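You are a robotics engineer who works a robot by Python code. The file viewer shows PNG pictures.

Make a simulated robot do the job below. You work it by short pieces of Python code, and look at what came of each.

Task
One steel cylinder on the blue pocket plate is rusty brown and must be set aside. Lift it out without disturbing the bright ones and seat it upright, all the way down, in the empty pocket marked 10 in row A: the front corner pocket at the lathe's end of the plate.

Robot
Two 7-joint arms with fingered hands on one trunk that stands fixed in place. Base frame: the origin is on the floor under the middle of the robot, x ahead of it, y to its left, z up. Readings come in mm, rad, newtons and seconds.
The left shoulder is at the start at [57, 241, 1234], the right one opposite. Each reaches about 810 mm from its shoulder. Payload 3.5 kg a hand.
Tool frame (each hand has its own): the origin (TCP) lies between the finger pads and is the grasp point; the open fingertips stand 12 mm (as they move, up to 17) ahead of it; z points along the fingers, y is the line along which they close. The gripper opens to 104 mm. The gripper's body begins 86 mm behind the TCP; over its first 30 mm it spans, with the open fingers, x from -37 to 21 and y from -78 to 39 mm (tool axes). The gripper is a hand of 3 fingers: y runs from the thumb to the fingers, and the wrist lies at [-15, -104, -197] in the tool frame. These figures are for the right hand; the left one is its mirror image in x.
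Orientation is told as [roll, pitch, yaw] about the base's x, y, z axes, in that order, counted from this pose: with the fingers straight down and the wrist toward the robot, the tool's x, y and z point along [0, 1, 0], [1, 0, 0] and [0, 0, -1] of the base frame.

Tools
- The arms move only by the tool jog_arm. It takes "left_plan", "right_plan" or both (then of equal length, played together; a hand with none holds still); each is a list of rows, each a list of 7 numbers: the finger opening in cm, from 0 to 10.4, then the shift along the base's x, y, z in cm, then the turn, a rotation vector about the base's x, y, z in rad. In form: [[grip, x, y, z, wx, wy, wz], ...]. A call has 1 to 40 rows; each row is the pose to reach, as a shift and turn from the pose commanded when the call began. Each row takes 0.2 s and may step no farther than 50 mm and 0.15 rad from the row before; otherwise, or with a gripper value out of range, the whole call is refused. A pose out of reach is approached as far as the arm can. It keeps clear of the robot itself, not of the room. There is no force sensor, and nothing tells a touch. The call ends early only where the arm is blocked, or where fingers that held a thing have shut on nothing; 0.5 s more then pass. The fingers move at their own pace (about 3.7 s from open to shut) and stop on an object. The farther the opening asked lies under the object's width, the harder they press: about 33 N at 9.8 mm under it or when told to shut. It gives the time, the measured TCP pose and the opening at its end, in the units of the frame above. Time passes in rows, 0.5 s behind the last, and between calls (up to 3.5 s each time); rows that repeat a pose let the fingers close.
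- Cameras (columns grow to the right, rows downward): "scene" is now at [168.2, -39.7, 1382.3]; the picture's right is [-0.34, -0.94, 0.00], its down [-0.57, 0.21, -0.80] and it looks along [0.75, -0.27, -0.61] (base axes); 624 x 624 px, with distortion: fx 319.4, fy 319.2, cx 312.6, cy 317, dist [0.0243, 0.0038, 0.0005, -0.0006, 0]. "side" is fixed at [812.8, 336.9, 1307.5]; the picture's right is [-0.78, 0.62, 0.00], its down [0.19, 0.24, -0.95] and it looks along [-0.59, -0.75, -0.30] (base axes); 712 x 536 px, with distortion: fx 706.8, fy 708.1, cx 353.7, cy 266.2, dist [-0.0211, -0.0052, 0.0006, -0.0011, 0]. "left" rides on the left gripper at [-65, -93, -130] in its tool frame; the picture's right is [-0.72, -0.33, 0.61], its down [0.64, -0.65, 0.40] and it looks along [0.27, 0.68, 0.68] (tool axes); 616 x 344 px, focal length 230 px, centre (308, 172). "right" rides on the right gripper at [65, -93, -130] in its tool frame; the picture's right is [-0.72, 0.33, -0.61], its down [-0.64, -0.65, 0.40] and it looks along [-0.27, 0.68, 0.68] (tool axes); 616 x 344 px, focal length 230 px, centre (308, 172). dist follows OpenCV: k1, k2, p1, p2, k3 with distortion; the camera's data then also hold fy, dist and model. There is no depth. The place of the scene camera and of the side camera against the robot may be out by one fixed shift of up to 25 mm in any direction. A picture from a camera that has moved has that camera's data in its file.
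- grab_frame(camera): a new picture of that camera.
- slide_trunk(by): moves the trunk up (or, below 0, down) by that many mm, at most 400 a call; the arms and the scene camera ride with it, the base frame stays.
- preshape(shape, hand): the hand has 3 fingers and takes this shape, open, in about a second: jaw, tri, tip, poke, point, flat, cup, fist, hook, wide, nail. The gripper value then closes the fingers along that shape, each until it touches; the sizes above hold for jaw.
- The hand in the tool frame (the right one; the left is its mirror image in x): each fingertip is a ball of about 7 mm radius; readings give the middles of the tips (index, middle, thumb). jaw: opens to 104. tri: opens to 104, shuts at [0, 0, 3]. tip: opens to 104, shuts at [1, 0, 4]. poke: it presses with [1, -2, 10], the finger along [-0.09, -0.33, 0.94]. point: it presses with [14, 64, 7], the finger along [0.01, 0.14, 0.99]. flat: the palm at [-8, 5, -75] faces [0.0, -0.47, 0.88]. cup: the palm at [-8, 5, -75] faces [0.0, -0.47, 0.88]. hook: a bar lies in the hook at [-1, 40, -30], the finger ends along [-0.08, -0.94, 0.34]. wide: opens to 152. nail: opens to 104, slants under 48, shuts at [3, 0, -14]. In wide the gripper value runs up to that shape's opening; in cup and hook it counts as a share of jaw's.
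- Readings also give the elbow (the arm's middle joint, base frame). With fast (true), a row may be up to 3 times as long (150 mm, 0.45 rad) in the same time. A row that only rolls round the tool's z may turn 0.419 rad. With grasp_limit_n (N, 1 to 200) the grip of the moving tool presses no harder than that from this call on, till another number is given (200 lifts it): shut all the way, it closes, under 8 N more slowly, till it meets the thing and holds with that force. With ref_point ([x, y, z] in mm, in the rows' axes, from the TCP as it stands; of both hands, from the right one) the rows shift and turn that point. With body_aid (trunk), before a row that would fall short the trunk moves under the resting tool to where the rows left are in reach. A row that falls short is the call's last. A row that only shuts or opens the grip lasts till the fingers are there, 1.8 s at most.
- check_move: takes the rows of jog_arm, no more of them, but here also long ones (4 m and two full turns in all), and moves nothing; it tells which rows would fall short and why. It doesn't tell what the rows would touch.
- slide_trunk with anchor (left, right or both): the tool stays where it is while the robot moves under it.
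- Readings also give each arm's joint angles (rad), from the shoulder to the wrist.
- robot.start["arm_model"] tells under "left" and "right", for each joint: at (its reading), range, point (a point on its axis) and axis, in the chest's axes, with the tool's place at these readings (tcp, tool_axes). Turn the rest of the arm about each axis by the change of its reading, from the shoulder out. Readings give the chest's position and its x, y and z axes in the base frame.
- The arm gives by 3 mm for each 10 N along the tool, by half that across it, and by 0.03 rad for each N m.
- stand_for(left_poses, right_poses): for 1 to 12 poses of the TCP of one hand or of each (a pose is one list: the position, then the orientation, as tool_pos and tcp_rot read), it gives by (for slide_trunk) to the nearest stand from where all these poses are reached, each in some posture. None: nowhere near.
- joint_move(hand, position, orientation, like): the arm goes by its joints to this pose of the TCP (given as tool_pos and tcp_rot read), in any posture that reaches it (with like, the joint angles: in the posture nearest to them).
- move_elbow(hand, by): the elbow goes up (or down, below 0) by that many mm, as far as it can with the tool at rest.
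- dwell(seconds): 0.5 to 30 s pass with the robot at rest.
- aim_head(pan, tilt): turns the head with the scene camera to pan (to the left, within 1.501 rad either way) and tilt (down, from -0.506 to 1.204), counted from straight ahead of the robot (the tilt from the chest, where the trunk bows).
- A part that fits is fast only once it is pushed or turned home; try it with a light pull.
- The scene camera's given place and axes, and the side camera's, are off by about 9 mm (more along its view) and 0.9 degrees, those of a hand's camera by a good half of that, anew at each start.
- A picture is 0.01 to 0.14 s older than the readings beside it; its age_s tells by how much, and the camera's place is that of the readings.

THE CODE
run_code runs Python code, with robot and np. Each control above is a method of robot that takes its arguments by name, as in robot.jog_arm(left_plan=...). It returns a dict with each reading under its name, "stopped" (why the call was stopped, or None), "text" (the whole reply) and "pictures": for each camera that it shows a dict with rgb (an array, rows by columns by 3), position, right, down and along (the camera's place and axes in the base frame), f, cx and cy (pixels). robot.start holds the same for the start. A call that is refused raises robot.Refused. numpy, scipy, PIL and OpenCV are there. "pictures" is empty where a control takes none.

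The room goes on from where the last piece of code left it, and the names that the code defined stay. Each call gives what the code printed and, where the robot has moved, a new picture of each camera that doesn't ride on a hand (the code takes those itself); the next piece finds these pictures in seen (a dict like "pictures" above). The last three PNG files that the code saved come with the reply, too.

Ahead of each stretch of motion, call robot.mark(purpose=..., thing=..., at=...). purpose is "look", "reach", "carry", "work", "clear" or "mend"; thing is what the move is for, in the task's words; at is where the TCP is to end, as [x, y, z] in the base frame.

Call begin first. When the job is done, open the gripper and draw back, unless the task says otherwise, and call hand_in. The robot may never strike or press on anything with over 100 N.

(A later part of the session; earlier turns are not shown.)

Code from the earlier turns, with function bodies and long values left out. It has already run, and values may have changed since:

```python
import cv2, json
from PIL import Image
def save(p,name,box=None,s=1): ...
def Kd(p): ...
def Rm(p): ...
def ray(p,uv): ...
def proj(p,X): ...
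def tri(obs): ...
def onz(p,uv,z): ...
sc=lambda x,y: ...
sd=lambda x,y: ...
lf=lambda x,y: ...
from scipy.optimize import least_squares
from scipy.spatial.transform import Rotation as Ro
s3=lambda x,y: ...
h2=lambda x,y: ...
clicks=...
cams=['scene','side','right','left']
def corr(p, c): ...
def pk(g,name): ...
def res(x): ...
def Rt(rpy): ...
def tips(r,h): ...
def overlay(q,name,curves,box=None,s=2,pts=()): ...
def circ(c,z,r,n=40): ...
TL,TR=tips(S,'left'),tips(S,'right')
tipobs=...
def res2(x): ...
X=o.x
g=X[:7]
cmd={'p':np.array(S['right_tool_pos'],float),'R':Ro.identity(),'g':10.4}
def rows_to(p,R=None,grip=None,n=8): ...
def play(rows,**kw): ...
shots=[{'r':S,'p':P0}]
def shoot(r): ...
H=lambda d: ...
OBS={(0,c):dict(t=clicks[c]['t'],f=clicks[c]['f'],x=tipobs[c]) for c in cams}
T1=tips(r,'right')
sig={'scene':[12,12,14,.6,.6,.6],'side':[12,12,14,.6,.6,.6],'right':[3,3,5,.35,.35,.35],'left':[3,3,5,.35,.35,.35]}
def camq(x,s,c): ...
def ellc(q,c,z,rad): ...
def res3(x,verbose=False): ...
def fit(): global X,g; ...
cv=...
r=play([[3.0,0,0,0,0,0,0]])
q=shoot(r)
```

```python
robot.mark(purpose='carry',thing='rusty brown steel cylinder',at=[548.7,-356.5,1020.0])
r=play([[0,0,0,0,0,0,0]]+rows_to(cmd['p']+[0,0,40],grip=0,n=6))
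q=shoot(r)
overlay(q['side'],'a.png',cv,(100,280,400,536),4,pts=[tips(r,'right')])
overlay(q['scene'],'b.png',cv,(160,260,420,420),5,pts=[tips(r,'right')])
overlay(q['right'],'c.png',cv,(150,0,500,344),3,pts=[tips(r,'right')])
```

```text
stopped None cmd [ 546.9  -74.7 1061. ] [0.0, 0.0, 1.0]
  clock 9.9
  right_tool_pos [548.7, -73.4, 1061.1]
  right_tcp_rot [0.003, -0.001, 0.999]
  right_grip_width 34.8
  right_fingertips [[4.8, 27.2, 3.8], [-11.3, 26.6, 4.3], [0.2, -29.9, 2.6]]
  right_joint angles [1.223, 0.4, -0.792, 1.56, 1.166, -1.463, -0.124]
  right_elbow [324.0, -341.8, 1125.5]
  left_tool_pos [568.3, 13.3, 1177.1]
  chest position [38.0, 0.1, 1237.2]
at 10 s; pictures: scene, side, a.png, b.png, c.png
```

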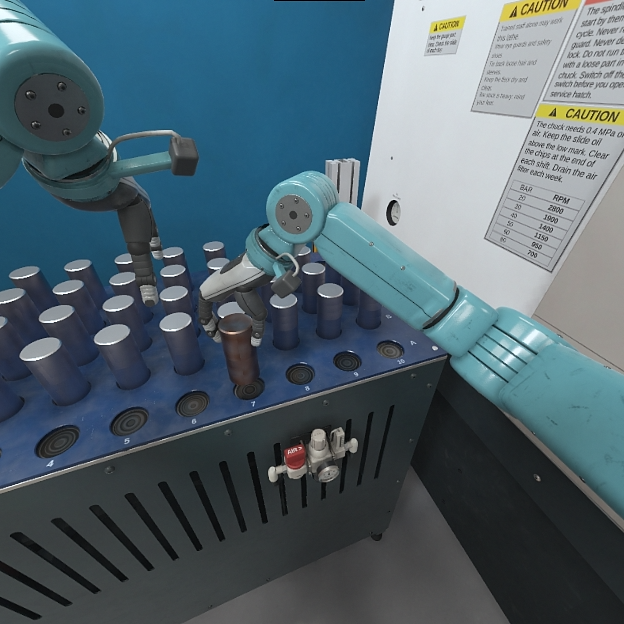

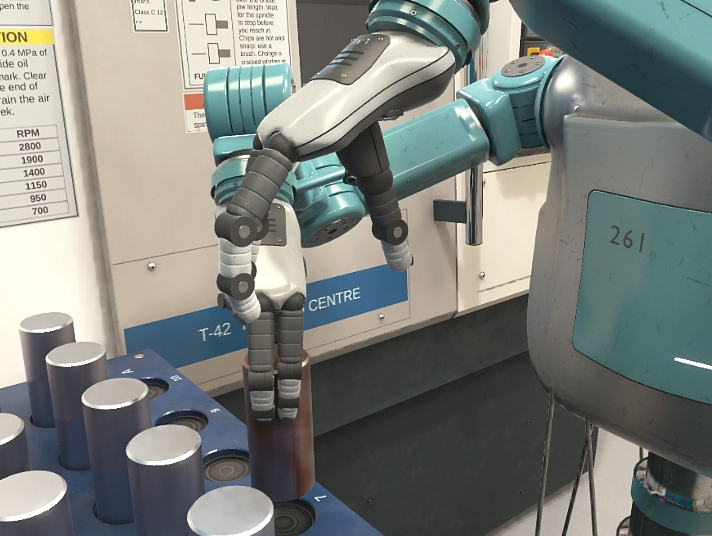

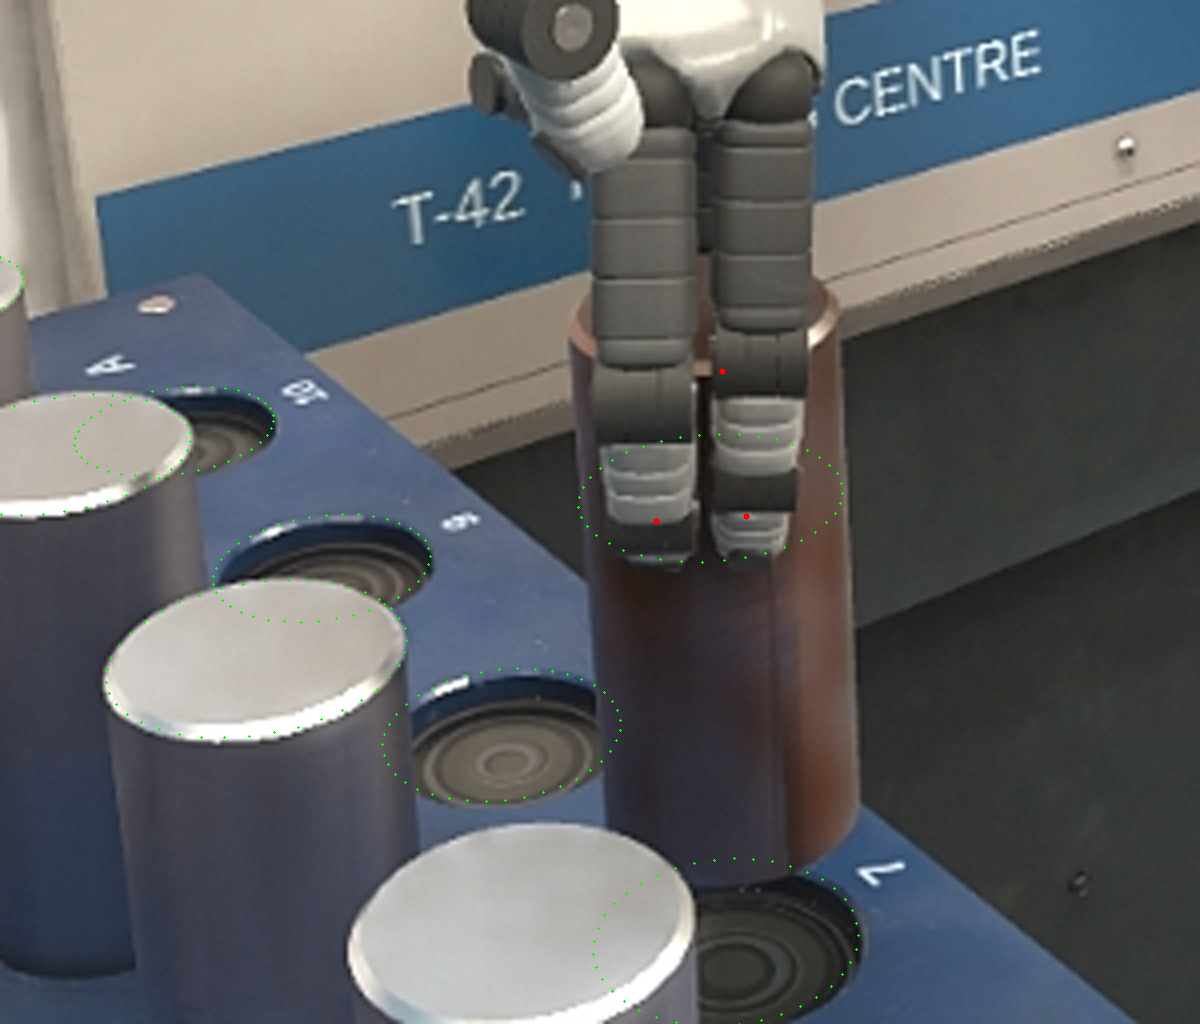

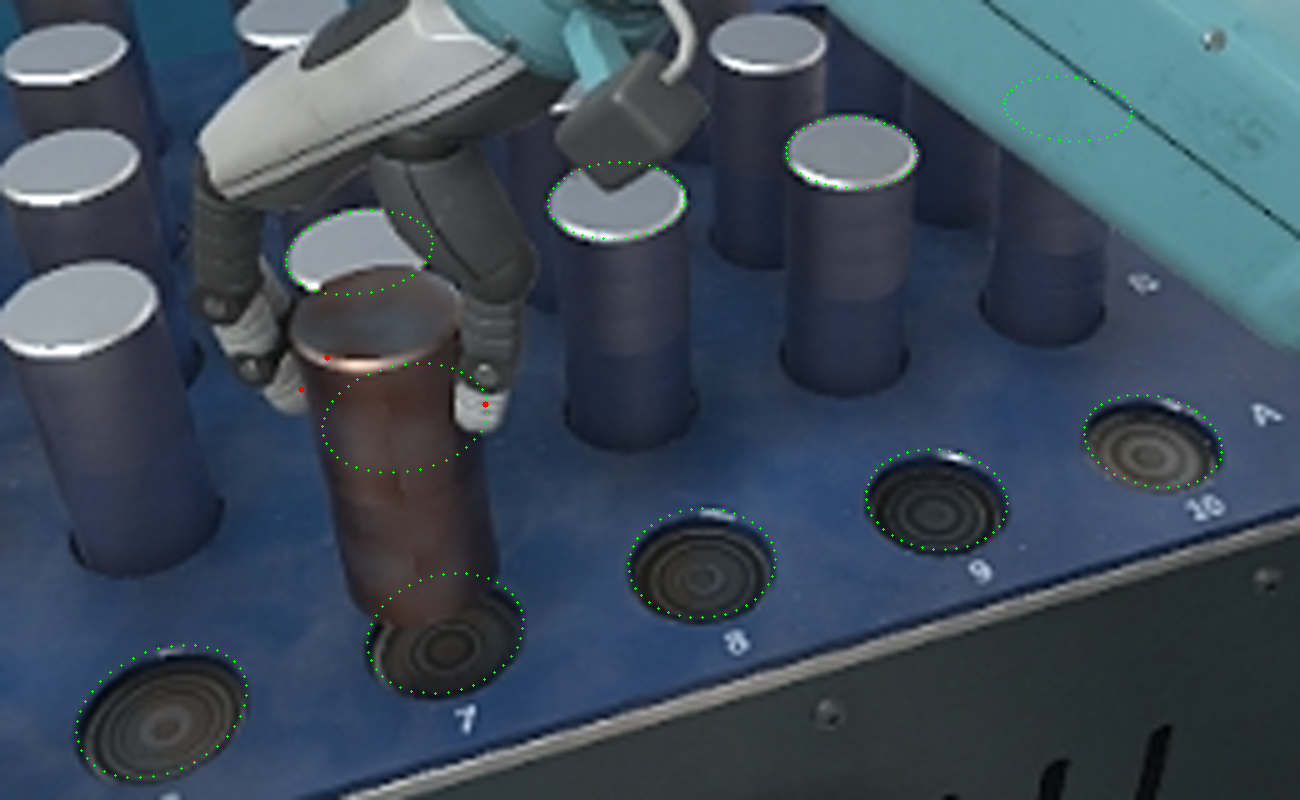

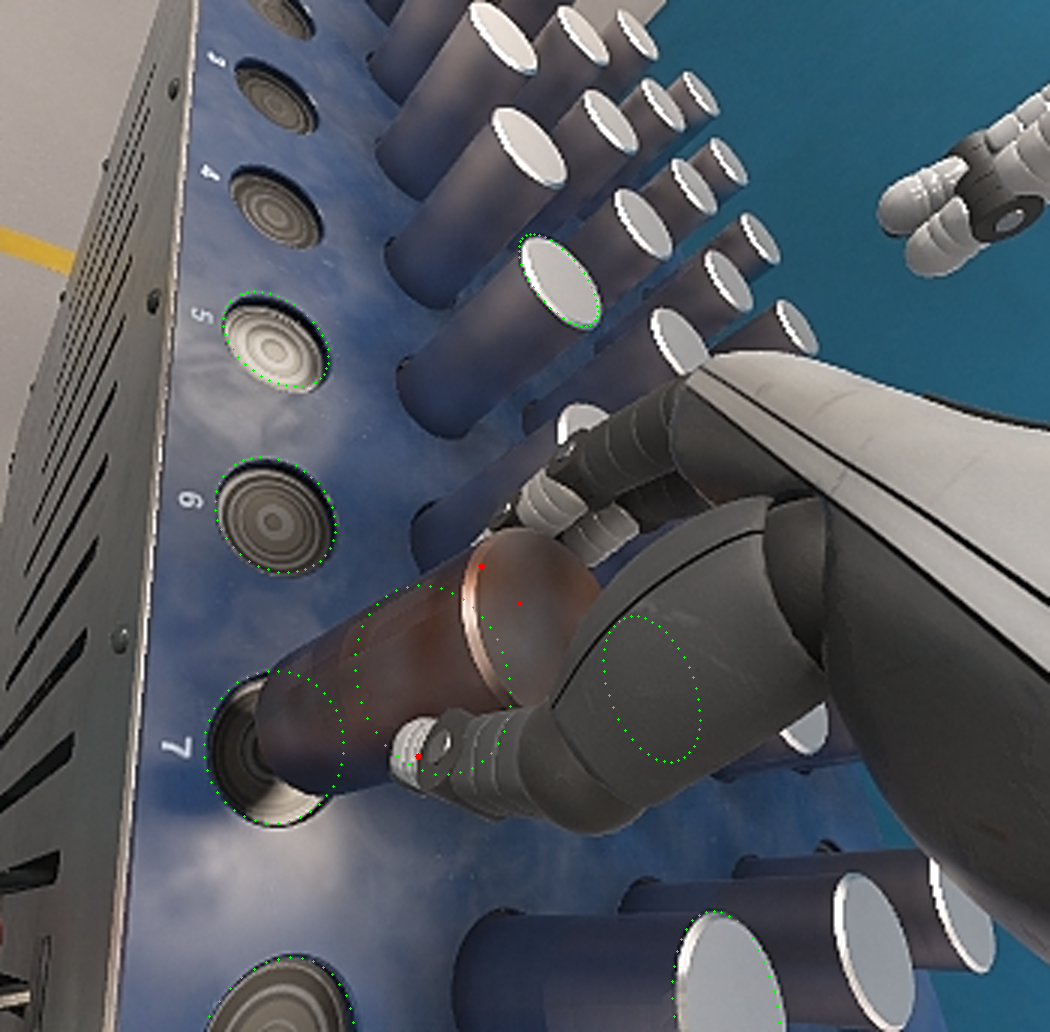

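```python
from scipy.ndimage import map_coordinates, gaussian_filter
from scipy.optimize import minimize
def gray(q): return q['rgb'].astype(float).mean(2)
def samp(G,u): return map_coordinates(G,[u[...,1],u[...,0]],order=1,mode='nearest')
def floor_c(q,k):
    G=gray(q);c0=pk(g,k);rr=np.arange(1,16,.5);a=np.arange(48)*np.pi/24
    D=np.stack([np.outer(rr,np.cos(a)),np.outer(rr,np.sin(a))],-1).reshape(-1,2)
    U=proj(q,np.c_[c0+D,np.full(len(D),g[6])]).reshape(len(rr),48,2);u0=proj(q,[*c0,g[6]])[0]
    G=G-gaussian_filter(G,2.0)
    def f(d):
        v=samp(G,U+d);return -(v.mean(1)**2*rr).sum()
    gs=[(f(np.array([i,j])),i,j) for i in np.arange(-2.5,2.6,.25) for j in np.arange(-2.5,2.6,.25)]
    b=min(gs);o=minimize(f,np.array(b[1:]),method='Nelder-Mead',options=dict(xatol=.01,initial_simplex=np.array(b[1:])+[[0,0],[.15,0],[0,.15]]))
    return u0+o.x
def top_c(q,k):
    G=gray(q);c0=pk(g,k);U=proj(q,circ(c0,g[5]-.7,24.3,60));u0=ellc(q,c0,g[5]-.7,24.3)
    T=np.roll(U,-1,0)-np.roll(U,1,0);N=np.c_[T[:,1],-T[:,0]];N/=np.linalg.norm(N,axis=1)[:,None]
    if ((U-u0)*N).sum()<0:N=-N
    s=np.arange(-3,3.01,.1);v=samp(gaussian_filter(G,.6),U[:,None]+s[None,:,None]*N[:,None])
    d=v[:,:-10]-v[:,10:];off=s[5:-5][d.argmax(1)]
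    o=least_squares(lambda p:N@p[:2]+p[2]+p[3]*(N[:,0]**2-N[:,1]**2)+p[4]*N[:,0]*N[:,1]-off,np.zeros(5),loss='cauchy',f_scale=.3)
    return u0+o.x[:2]
for s_ in(2,3,4):
    OBS[(s_,'right')]=dict(t={k:0 for k in('B5','B4','C4','C3','D4','D3','E4')},f={k:0 for k in('A6','A5','A4')},x=[])
OBS[(4,'right')]['t'].update(C8=0,B3=0)
X=np.r_[X,np.zeros(31+6*len(shots)-len(X))]
def remeasure(keys=None):
    for (s_,c),ob in OBS.items():
        if keys and (s_,c) not in keys: continue
        q_=camq(X,s_,c)
        for k in ob['t']: ob['t'][k]=top_c(q_,k)
        for k in ob['f']: ob['f'][k]=floor_c(q_,k)
OBS[(4,'side')]=dict(t={},f={'A8':0},x=[])
OBS[(0,'side')]['t'].pop('B6')
for k in((0,'right'),(1,'right'),(0,'left')): OBS[k]['x']=OBS[k]['x'][:-1]
remeasure();fit()
print(pk(g,'A7'),pk(g,'A10'))
save(shots[4]['p']['left'],'a.png',None,2)
save(shots[4]['p']['right'],'b.png',(210,160,370,290),8)
save(shots[3]['p']['right'],'c.png',(210,160,370,290),8)
```

```text
[ 548.99  -76.17    0.04   92.13   93.28 1046.63  937.84] [0.79 0.57 0.14 0.24 0.23 0.74 0.96]
[[14.77  2.84  5.81  0.11 -0.13 -0.21]
 [ 9.11 -3.51  5.36  0.05  0.2   0.04]
 [-3.62 -1.14 -4.96  0.31 -0.18 -0.35]
 [-4.17  3.02  1.81 -0.31 -0.18  0.06]
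 [ 0.51 -0.05 -0.05 -0.   -0.13 -0.08]
 [-0.19  0.42 -0.05  0.17 -0.02  0.  ]
 [ 0.03 -0.14  0.1  -0.02  0.01  0.05]
 [ 0.03 -0.1   0.13 -0.02  0.03  0.07]
 [-0.29 -0.03 -0.16 -0.03  0.05 -0.07]]
0 scene {'tA7': [0.2, 0.3], 'tB4': [-0.2, -0.1], 'tB5': [-0.1, 0.0], 'tB6': [-0.3, 0.1], 'tB7': [0.0, 0.0], 'tB8': [-0.3, -0.1], 'tB9': [0.0, 0.0], 'tB10': [-0.6, -0.1], 'tC4': [-0.2, 0.1], 'tC5': [-0.0, 0.1], 'tC6': [0.1, 0.0], 'tC7': [0.1, -0.2], 'tC8': [-0.2, 0.2], 'tC9': [0.0, -0.1], 'tC10': [-0.7, 0.0], 'tD4': [0.1, -0.1], 'tD6': [0.3, -0.1], 'tD7': [-0.0, 0.1], 'tD8': [0.0, -0.0], 'tD9': [0.2, 0.1], 'tD10': [-0.2, 0.1], 'tE4': [0.3, -0.1], 'tE3': [-0.2, 0.1], 'tE7': [0.3, 0.1], 'fA4': [-0.0, -0.1], 'fA5': [0.2, -0.3], 'fA6': [0.3, -0.1], 'fA8': [-0.2, 0.1], 'fA9': [0.1, 0.0], 'fA10': [0.2, -0.0], 'x0': [0.4, 2.4], 'x1': [-0.5, 2.1], 'x2': [2.8, 0.2], 'x3': [2.0, -0.4]}
0 side {'tB10': [0.2, -1.0], 'tB9': [-0.0, 0.3], 'tB8': [-0.6, 0.5], 'tB7': [0.4, -0.1], 'tA7': [0.2, -0.4], 'fA8': [0.0, 0.0], 'x0': [-0.1, 1.5], 'x1': [-0.2, 0.4], 'x2': [-0.8, 0.6]}
0 right {'tB8': [0.1, -0.2], 'tB9': [0.0, -0.1], 'tB10': [0.3, -0.2], 'tC8': [-0.5, -0.1], 'tC9': [0.2, 0.2], 'tC10': [-0.1, -0.0], 'tD8': [0.0, 0.1], 'tD9': [-0.1, 0.2], 'tD10': [0.1, 0.2], 'fA6': [-0.0, -0.0], 'fA8': [-0.1, -0.3], 'fA9': [0.0, 0.0], 'fA10': [0.3, 0.1], 'x0': [2.0, 0.9], 'x1': [1.8, 0.4]}
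0 left {'tA7': [1.8, 0.8], 'tB7': [-0.2, -0.0], 'tB8': [-0.6, -0.5], 'tB9': [0.2, -0.4], 'tB6': [-0.6, 0.1], 'tC7': [-0.1, -0.2], 'tC8': [-0.0, 0.4], 'tC9': [-0.1, -0.2], 'tC6': [0.1, -0.0], 'tD7': [-0.0, 0.2], 'tD8': [0.1, 0.1], 'tD6': [0.2, -0.2], 'tE7': [0.2, 0.1], 'tE6': [0.2, -0.0], 'fA8': [-0.4, 0.2], 'fA6': [0.0, -0.1], 'x0': [0.9, 1.4], 'x1': [0.8, 1.1]}
1 right {'tA7': [-0.7, 0.8], 'tB5': [0.0, -0.1], 'tB4': [-0.0, -0.1], 'tB3': [0.3, 0.6], 'tC4': [0.0, -0.0], 'tC3': [0.1, 0.0], 'tC8': [-0.2, -0.2], 'tD8': [0.2, -0.0], 'tD4': [0.2, 0.1], 'tD3': [0.1, -0.1], 'fA6': [-0.2, 0.2], 'fA5': [0.0, 0.3], 'fA4': [-0.1, -0.0], 'fA3': [-0.0, -0.2], 'x0': [-2.8, 0.0], 'x1': [-2.0, -1.2], 'x2': [2.3, -1.0], 'x3': [1.2, -1.3]}
1 side {'x0': [-1.6, -0.9], 'x1': [-0.1, -1.3]}
1 scene {'x0': [-0.6, -1.8], 'x1': [0.0, -1.6]}
2 right {'tB5': [-0.3, -0.4], 'tB4': [-0.0, 0.0], 'tC4': [-0.2, -0.1], 'tC3': [-0.0, 0.1], 'tD4': [-0.0, 0.1], 'tD3': [-0.1, 0.1], 'tE4': [0.1, -0.0], 'fA6': [0.2, -0.0], 'fA5': [0.3, 0.1], 'fA4': [-0.0, -0.1]}
3 right {'tB5': [-0.3, -0.3], 'tB4': [-0.1, 0.1], 'tC4': [-0.2, -0.2], 'tC3': [-0.1, 0.0], 'tD4': [0.1, 0.2], 'tD3': [-0.2, -0.1], 'tE4': [-0.0, 0.0], 'fA6': [0.2, 0.0], 'fA5': [0.3, 0.1], 'fA4': [0.0, -0.1]}
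4 right {'tB5': [-0.0, -0.2], 'tB4': [0.1, -0.1], 'tC4': [-0.1, -0.2], 'tC3': [0.0, -0.1], 'tD4': [0.2, 0.1], 'tD3': [-0.0, 0.0], 'tE4': [0.3, 0.2], 'tC8': [-0.1, -0.1], 'tB3': [0.2, 0.3], 'fA6': [-0.3, 0.1], 'fA5': [-0.1, 0.1], 'fA4': [-0.2, -0.2]}
4 side {'fA8': [-0.0, 0.1]}
[548.99 -76.17] [ 549.18 -356.02]
at 10 s; pictures: a.png, b.png, c.png
```

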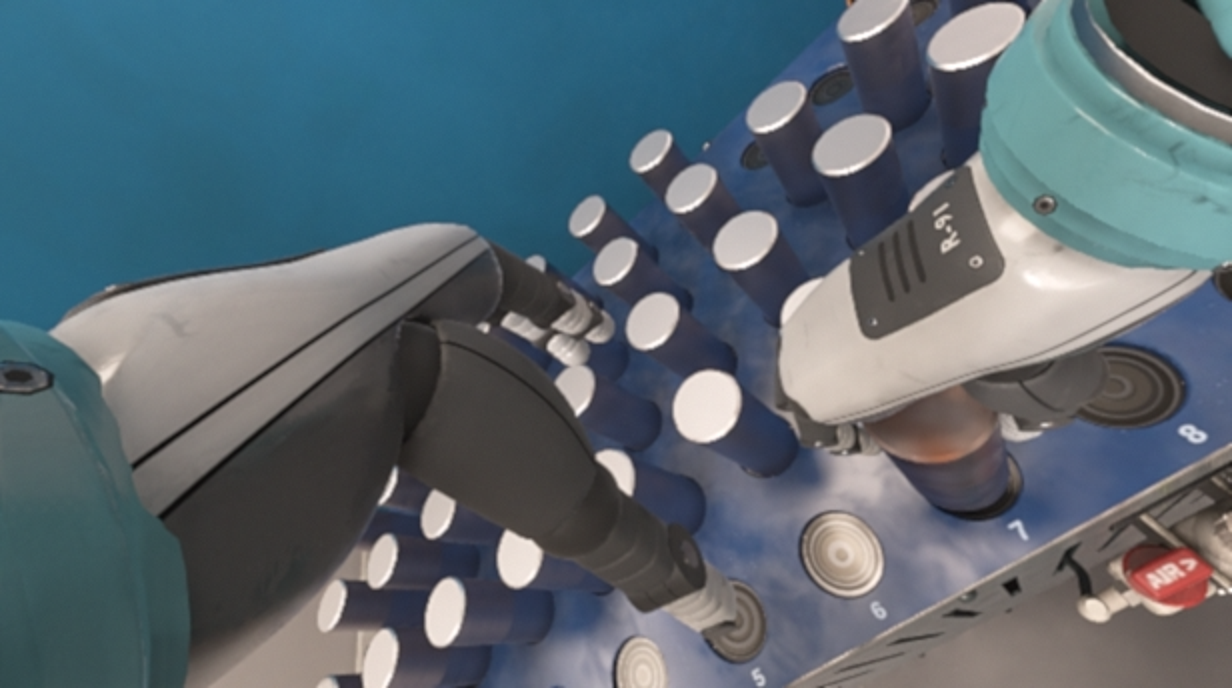

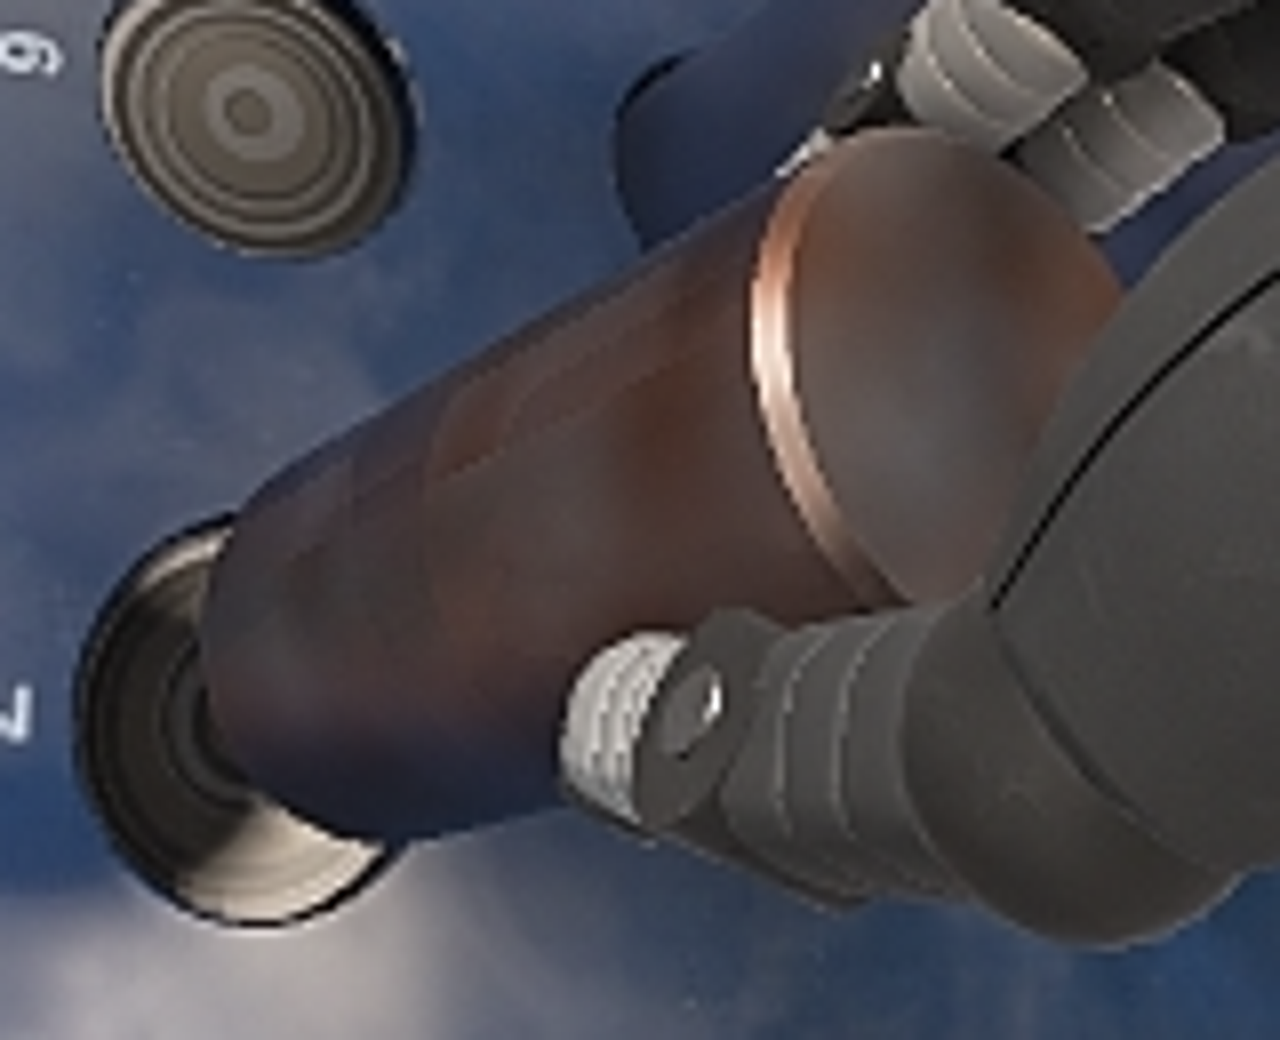

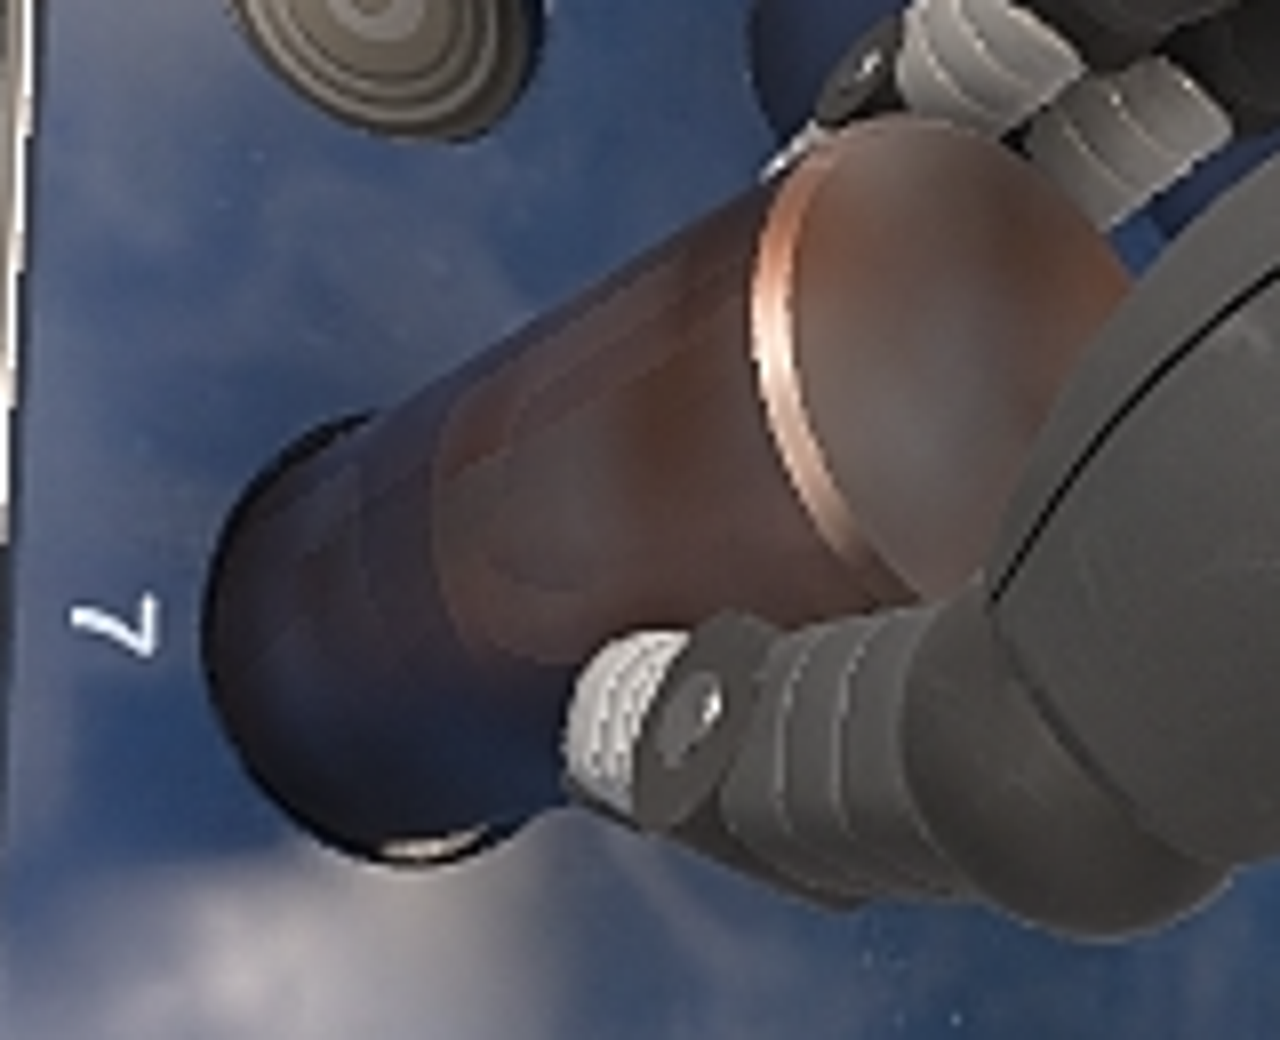

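```python
from scipy.spatial import ConvexHull
def local_cam(s_,c,ts,fs):
    q0=camq(X,s_,c);q_=q0
    for it in range(2):
        ot={k:top_c(q_,k) for k in ts};of={k:floor_c(q_,k) for k in fs}
        def f(d):
            qq=corr(q0,d)
            return np.concatenate([(ellc(qq,pk(g,k),g[5]-.7,24.5)-u)/.4 for k,u in ot.items()]+[(proj(qq,[*pk(g,k),g[6]])[0]-u)/.15 for k,u in of.items()]+[d/[1,1,1,.2,.2,.2]])
        o=least_squares(f,np.zeros(6),loss='soft_l1');q_=corr(q0,o.x)
    print(c,'local',o.x,'res',o.fun[:-6].round(1))
    return q_
def cylpts(m,n=120):
    b=np.array(m[:3]);R=Ro.from_rotvec(np.radians([m[3],m[4],0])).as_matrix();rad,Ln=m[5],m[6];ch=1.8
    return [b+circ((0,0),z,r_,n)@R.T for z,r_ in((0,rad-ch),(ch,rad),(Ln-ch,rad),(Ln,rad-ch))]
def hull(q,m):
    U=proj(q,np.vstack(cylpts(m)));return U,ConvexHull(U)
def sdist(q,m,P):
    U,h=hull(q,m);return (P@h.equations[:,:2].T+h.equations[:,2]).max(1)
def rdist(q,m,P):
    h=ConvexHull(proj(q,cylpts(m)[2]));return (P@h.equations[:,:2].T+h.equations[:,2]).max(1)
def Z(box,s): return lambda L:np.array([[box[0]+(x+.5)/s-.5,box[1]+(y+.5)/s-.5] for x,y in L])
def outline(q,m,step=1.5):
    U,h=hull(q,m);V=U[np.r_[h.vertices,h.vertices[0]]];d=np.r_[0,np.cumsum(np.linalg.norm(np.diff(V,axis=0),axis=1))]
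    t=np.arange(0,d[-1],step);Pn=np.c_[np.interp(t,d,V[:,0]),np.interp(t,d,V[:,1])]
    N=h.equations[(Pn@h.equations[:,:2].T+h.equations[:,2]).argmax(1),:2];return Pn,N
def edges(q,m,w=1.8,thr=7):
    Pn,N=outline(q,m);s=np.arange(-w-.5,w+.51,.1);U=Pn[:,None]+s[None,:,None]*N[:,None]
    v=np.stack([samp(gaussian_filter(q['rgb'][...,i].astype(float),.6),U) for i in range(3)],-1)
    d=np.linalg.norm(v[:,:-10]-v[:,10:],axis=-1);j=d.argmax(1);ok=(j>0)&(j<d.shape[1]-1)&(d.max(1)>thr)
    return (Pn+s[5:-5][j][:,None]*N)[ok]
def fitcyl(qs,m0,E=None,rim=None,free=False):
    m=np.array(m0,float)
    for it in range(1 if E else 3):
        EE=E or {c:edges(q,m) for c,q in qs.items()}
        def f(mm):
            r_=[sdist(qs[c],mm,P) for c,P in EE.items()]+[(mm[5:]-m0[5:])*(.1 if free else .3)]
            if rim is not None:r_.append(np.repeat(rdist(qs['right'],mm,rim),3))
            return np.concatenate(r_)
        m=least_squares(f,m,loss='cauchy',f_scale=.35,diff_step=None).x
    return m,EE
def showcyl(q,m,name,box,s,E=None,curves=()):
    im=cv2.resize(np.ascontiguousarray(q['rgb'][box[1]:box[3],box[0]:box[2]]),None,fx=s,fy=s,interpolation=cv2.INTER_CUBIC)
    im=(255*(im/255.)**.75).astype(np.uint8)
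    def dots(P,col):
        for u in (P-box[:2]+.5)*s-.5: cv2.circle(im,tuple(int(round(a)) for a in u),1,col,-1)
    dots(outline(q,m,2)[0],(255,255,0));dots(proj(q,cylpts(m,60)[2]),(255,255,0))
    if E is not None:dots(E,(255,0,0))
    for C in curves:dots(proj(q,C),(0,255,0))
    Image.fromarray(im).save(name)
q4={'side':camq(X,4,'side'),'scene':local_cam(4,'scene',['B4','B5','B6','B9','C9','C6'],['A5','A6','A8','A9','A10']),'right':camq(X,4,'right')}
zr=Z((210,160),8)
E={'right':zr([(700,217),(520,328),(380,411),(290,465),(228,535),(200,650),(215,730),(270,803),(330,830),(430,839),(520,819),(910,127),(1010,160),(1100,250)]),
'side':Z((100,280),4)([(570,345),(575,420),(590,620),(597,720),(603,800),(740,884),(810,862),(845,835),(859,770),(853,600),(846,440),(841,330),(825,288)]),
'scene':Z((160,260),5)([(290,325),(320,470),(340,565),(370,617),(420,624),(470,608),(497,560),(487,480),(380,266),(430,270)])}
rim=zr([(752,310),(762,400),(790,478),(830,550),(765,230)])
m,_=fitcyl(q4,np.array([549,-75,977,0,0,24.6,108.8]),E,rim);print(m)
m4,EE=fitcyl(q4,m,None,rim);print(m4)
q1={'side':camq(X,0,'side'),'scene':camq(X,0,'scene'),'right':camq(X,1,'right'),'left':camq(X,0,'left')}
print('check, as it stood:',fitcyl(q1,np.array([549.3,-76.2,939,0,0,24.6,107.6]))[0])
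showcyl(q4['right'],m4,'a.png',(210,160,370,290),7,EE['right'])
showcyl(q4['side'],m4,'b.png',(210,330,350,536),5,EE['side'])
showcyl(q4['scene'],m4,'c.png',(195,300,285,410),9,EE['scene'])
```

```text
scene local [-0.17  0.23  0.11 -0.03 -0.03 -0.02] res [-1.3 -0.1 -1.2  0.2 -1.4  0.5 -0.4  0.1  0.1 -0.1  0.1  0.4  0.6 -0.6  1.1 -0.2 -1.9 -0.   0.   0.7  0.6 -0.1]
[549.35 -73.1  976.8    0.15   1.01  24.65 110.1 ]
[548.72 -72.89 976.69   0.6    1.21  24.9  110.39]
check, as it stood: [549.45 -75.41 937.9    0.23  -0.03  24.86 109.86]
at 10 s; pictures: a.png, b.png, c.png
```

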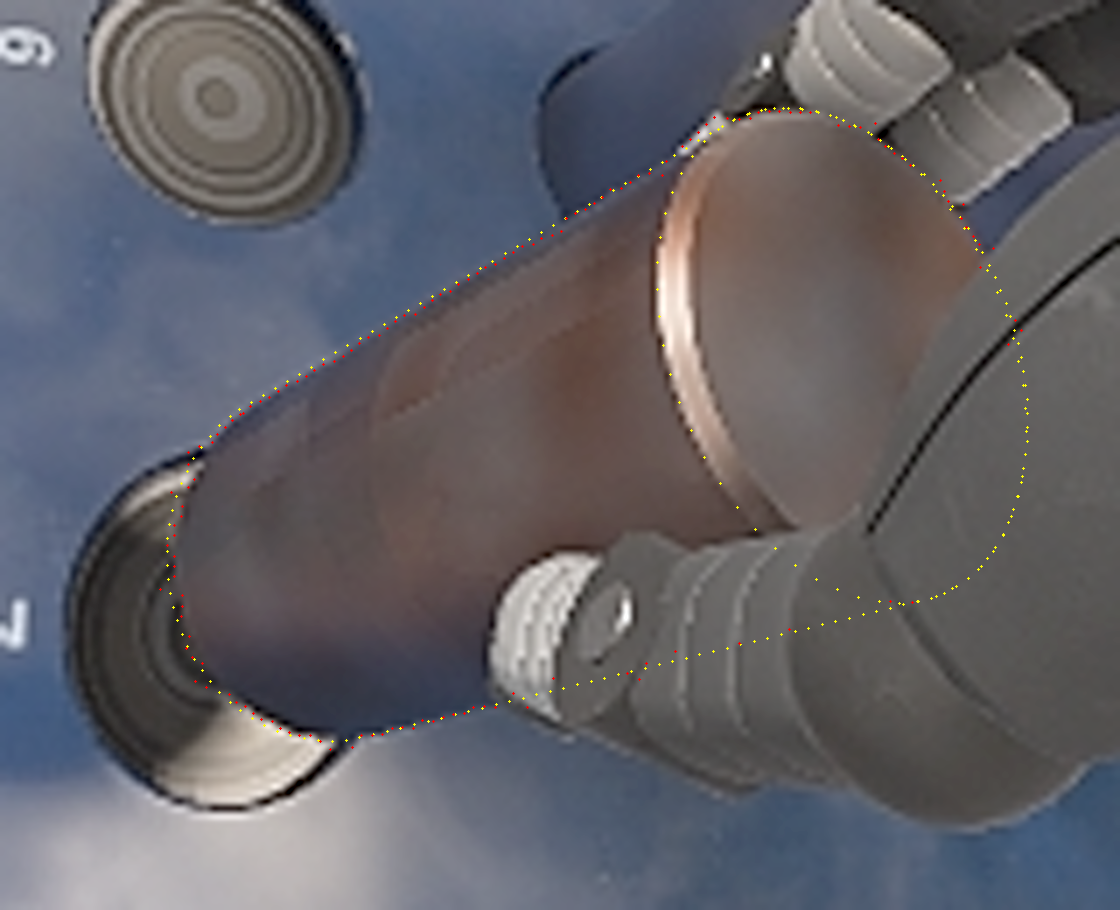

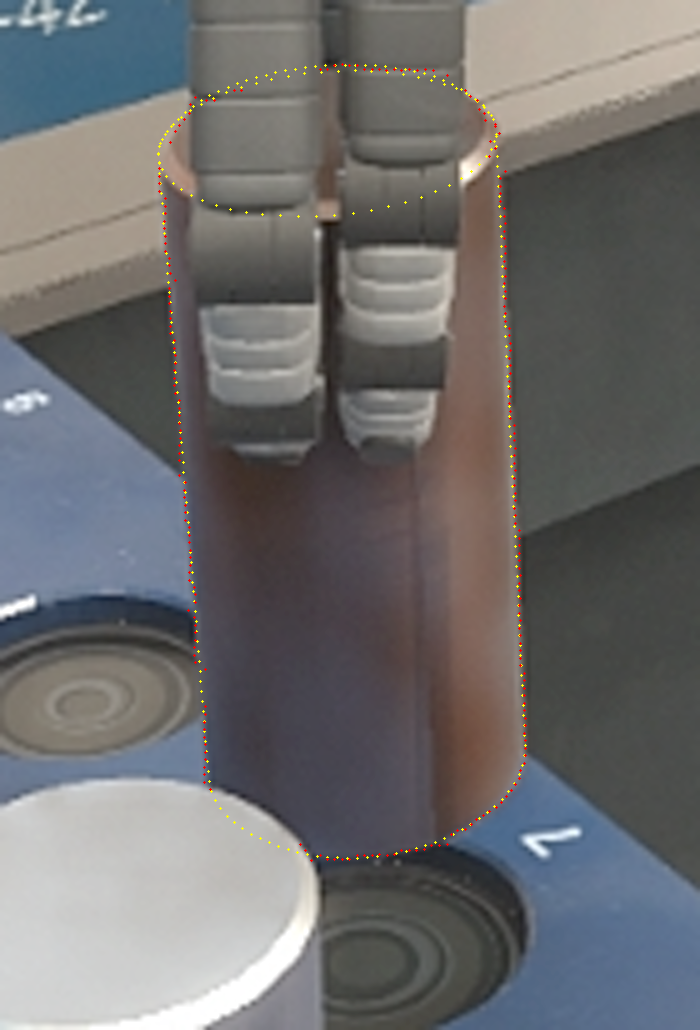

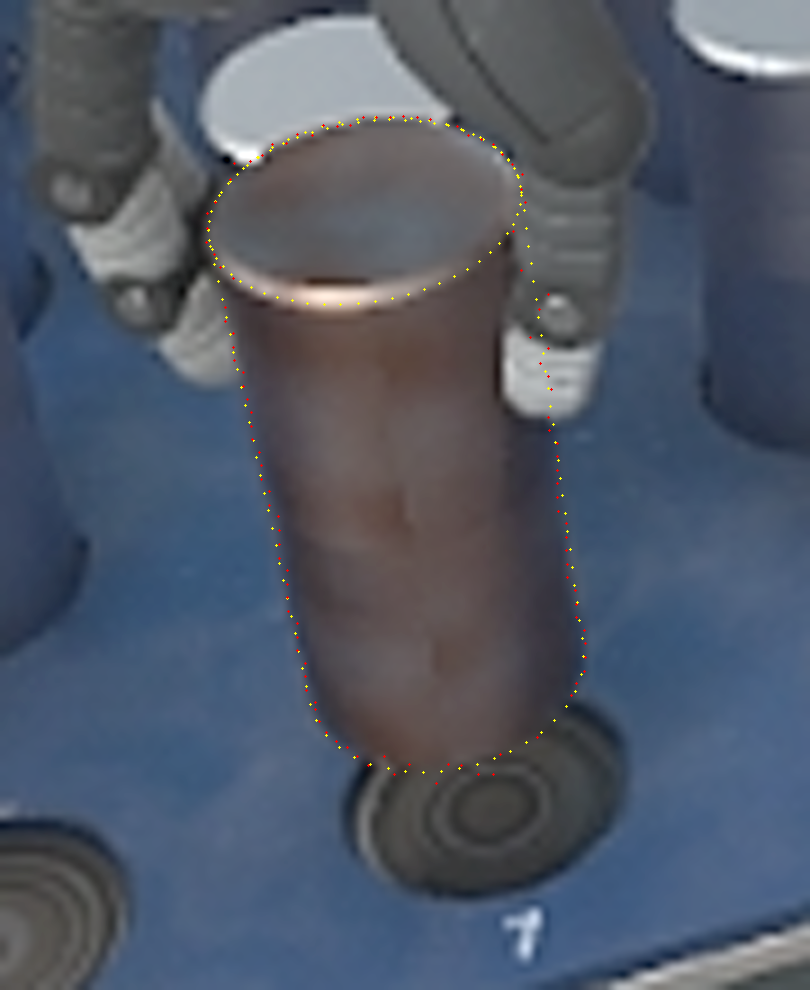

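```python
robot.mark(purpose='carry',thing='rusty brown steel cylinder',at=[547.5,-356.0,1021.0])
n=16;rows=[];w=np.radians([-.25,-1.1,0]);sm=lambda t:(lambda t:t*t*(3-2*t))(min(max(t,0),1))
for i in range(1,n+1):
    s=sm(i/(n-1));sz=sm((i-9)/7)
    rows.append([0,-.14*s,-28.25*s,-2.3*sz,*map(float,w*s)])
print(robot.check_move(right_plan=rows)['text'])
r=play(rows)
q=shoot(r)
overlay(q['side'],'a.png',cv,(50,220,270,440),5,pts=[tips(r,'right')])
overlay(q['scene'],'b.png',cv,(300,220,480,400),6,pts=[tips(r,'right')])
overlay(q['right'],'c.png',cv,(150,0,500,344),3,pts=[tips(r,'right')])
```

```text
every row is in reach
right fingertips at the last pose, as now bent (base frame): [[557.0, -332.0, 1033.0], [570.0, -340.0, 1033.0], [529.0, -382.0, 1034.0]]
stopped None cmd [ 545.5 -357.2 1038. ] [-0.019, -0.007, 1.0]
  clock 13.9
  right_tool_pos [546.4, -357.1, 1036.8]
  right_tcp_rot [-0.017, -0.003, 0.999]
  right_grip_width 34.7
  right_fingertips [[4.8, 27.2, 3.8], [-11.3, 26.6, 4.3], [0.2, -29.9, 2.6]]
  right_joint angles [1.051, 0.881, -0.506, 1.347, 1.499, -1.517, -0.778]
  right_elbow [235.7, -464.0, 1137.7]
  left_tool_pos [569.3, 11.7, 1175.0]
  chest position [38.1, -0.6, 1236.9]
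at 14 s; pictures: scene, side, a.png, b.png, c.png
```

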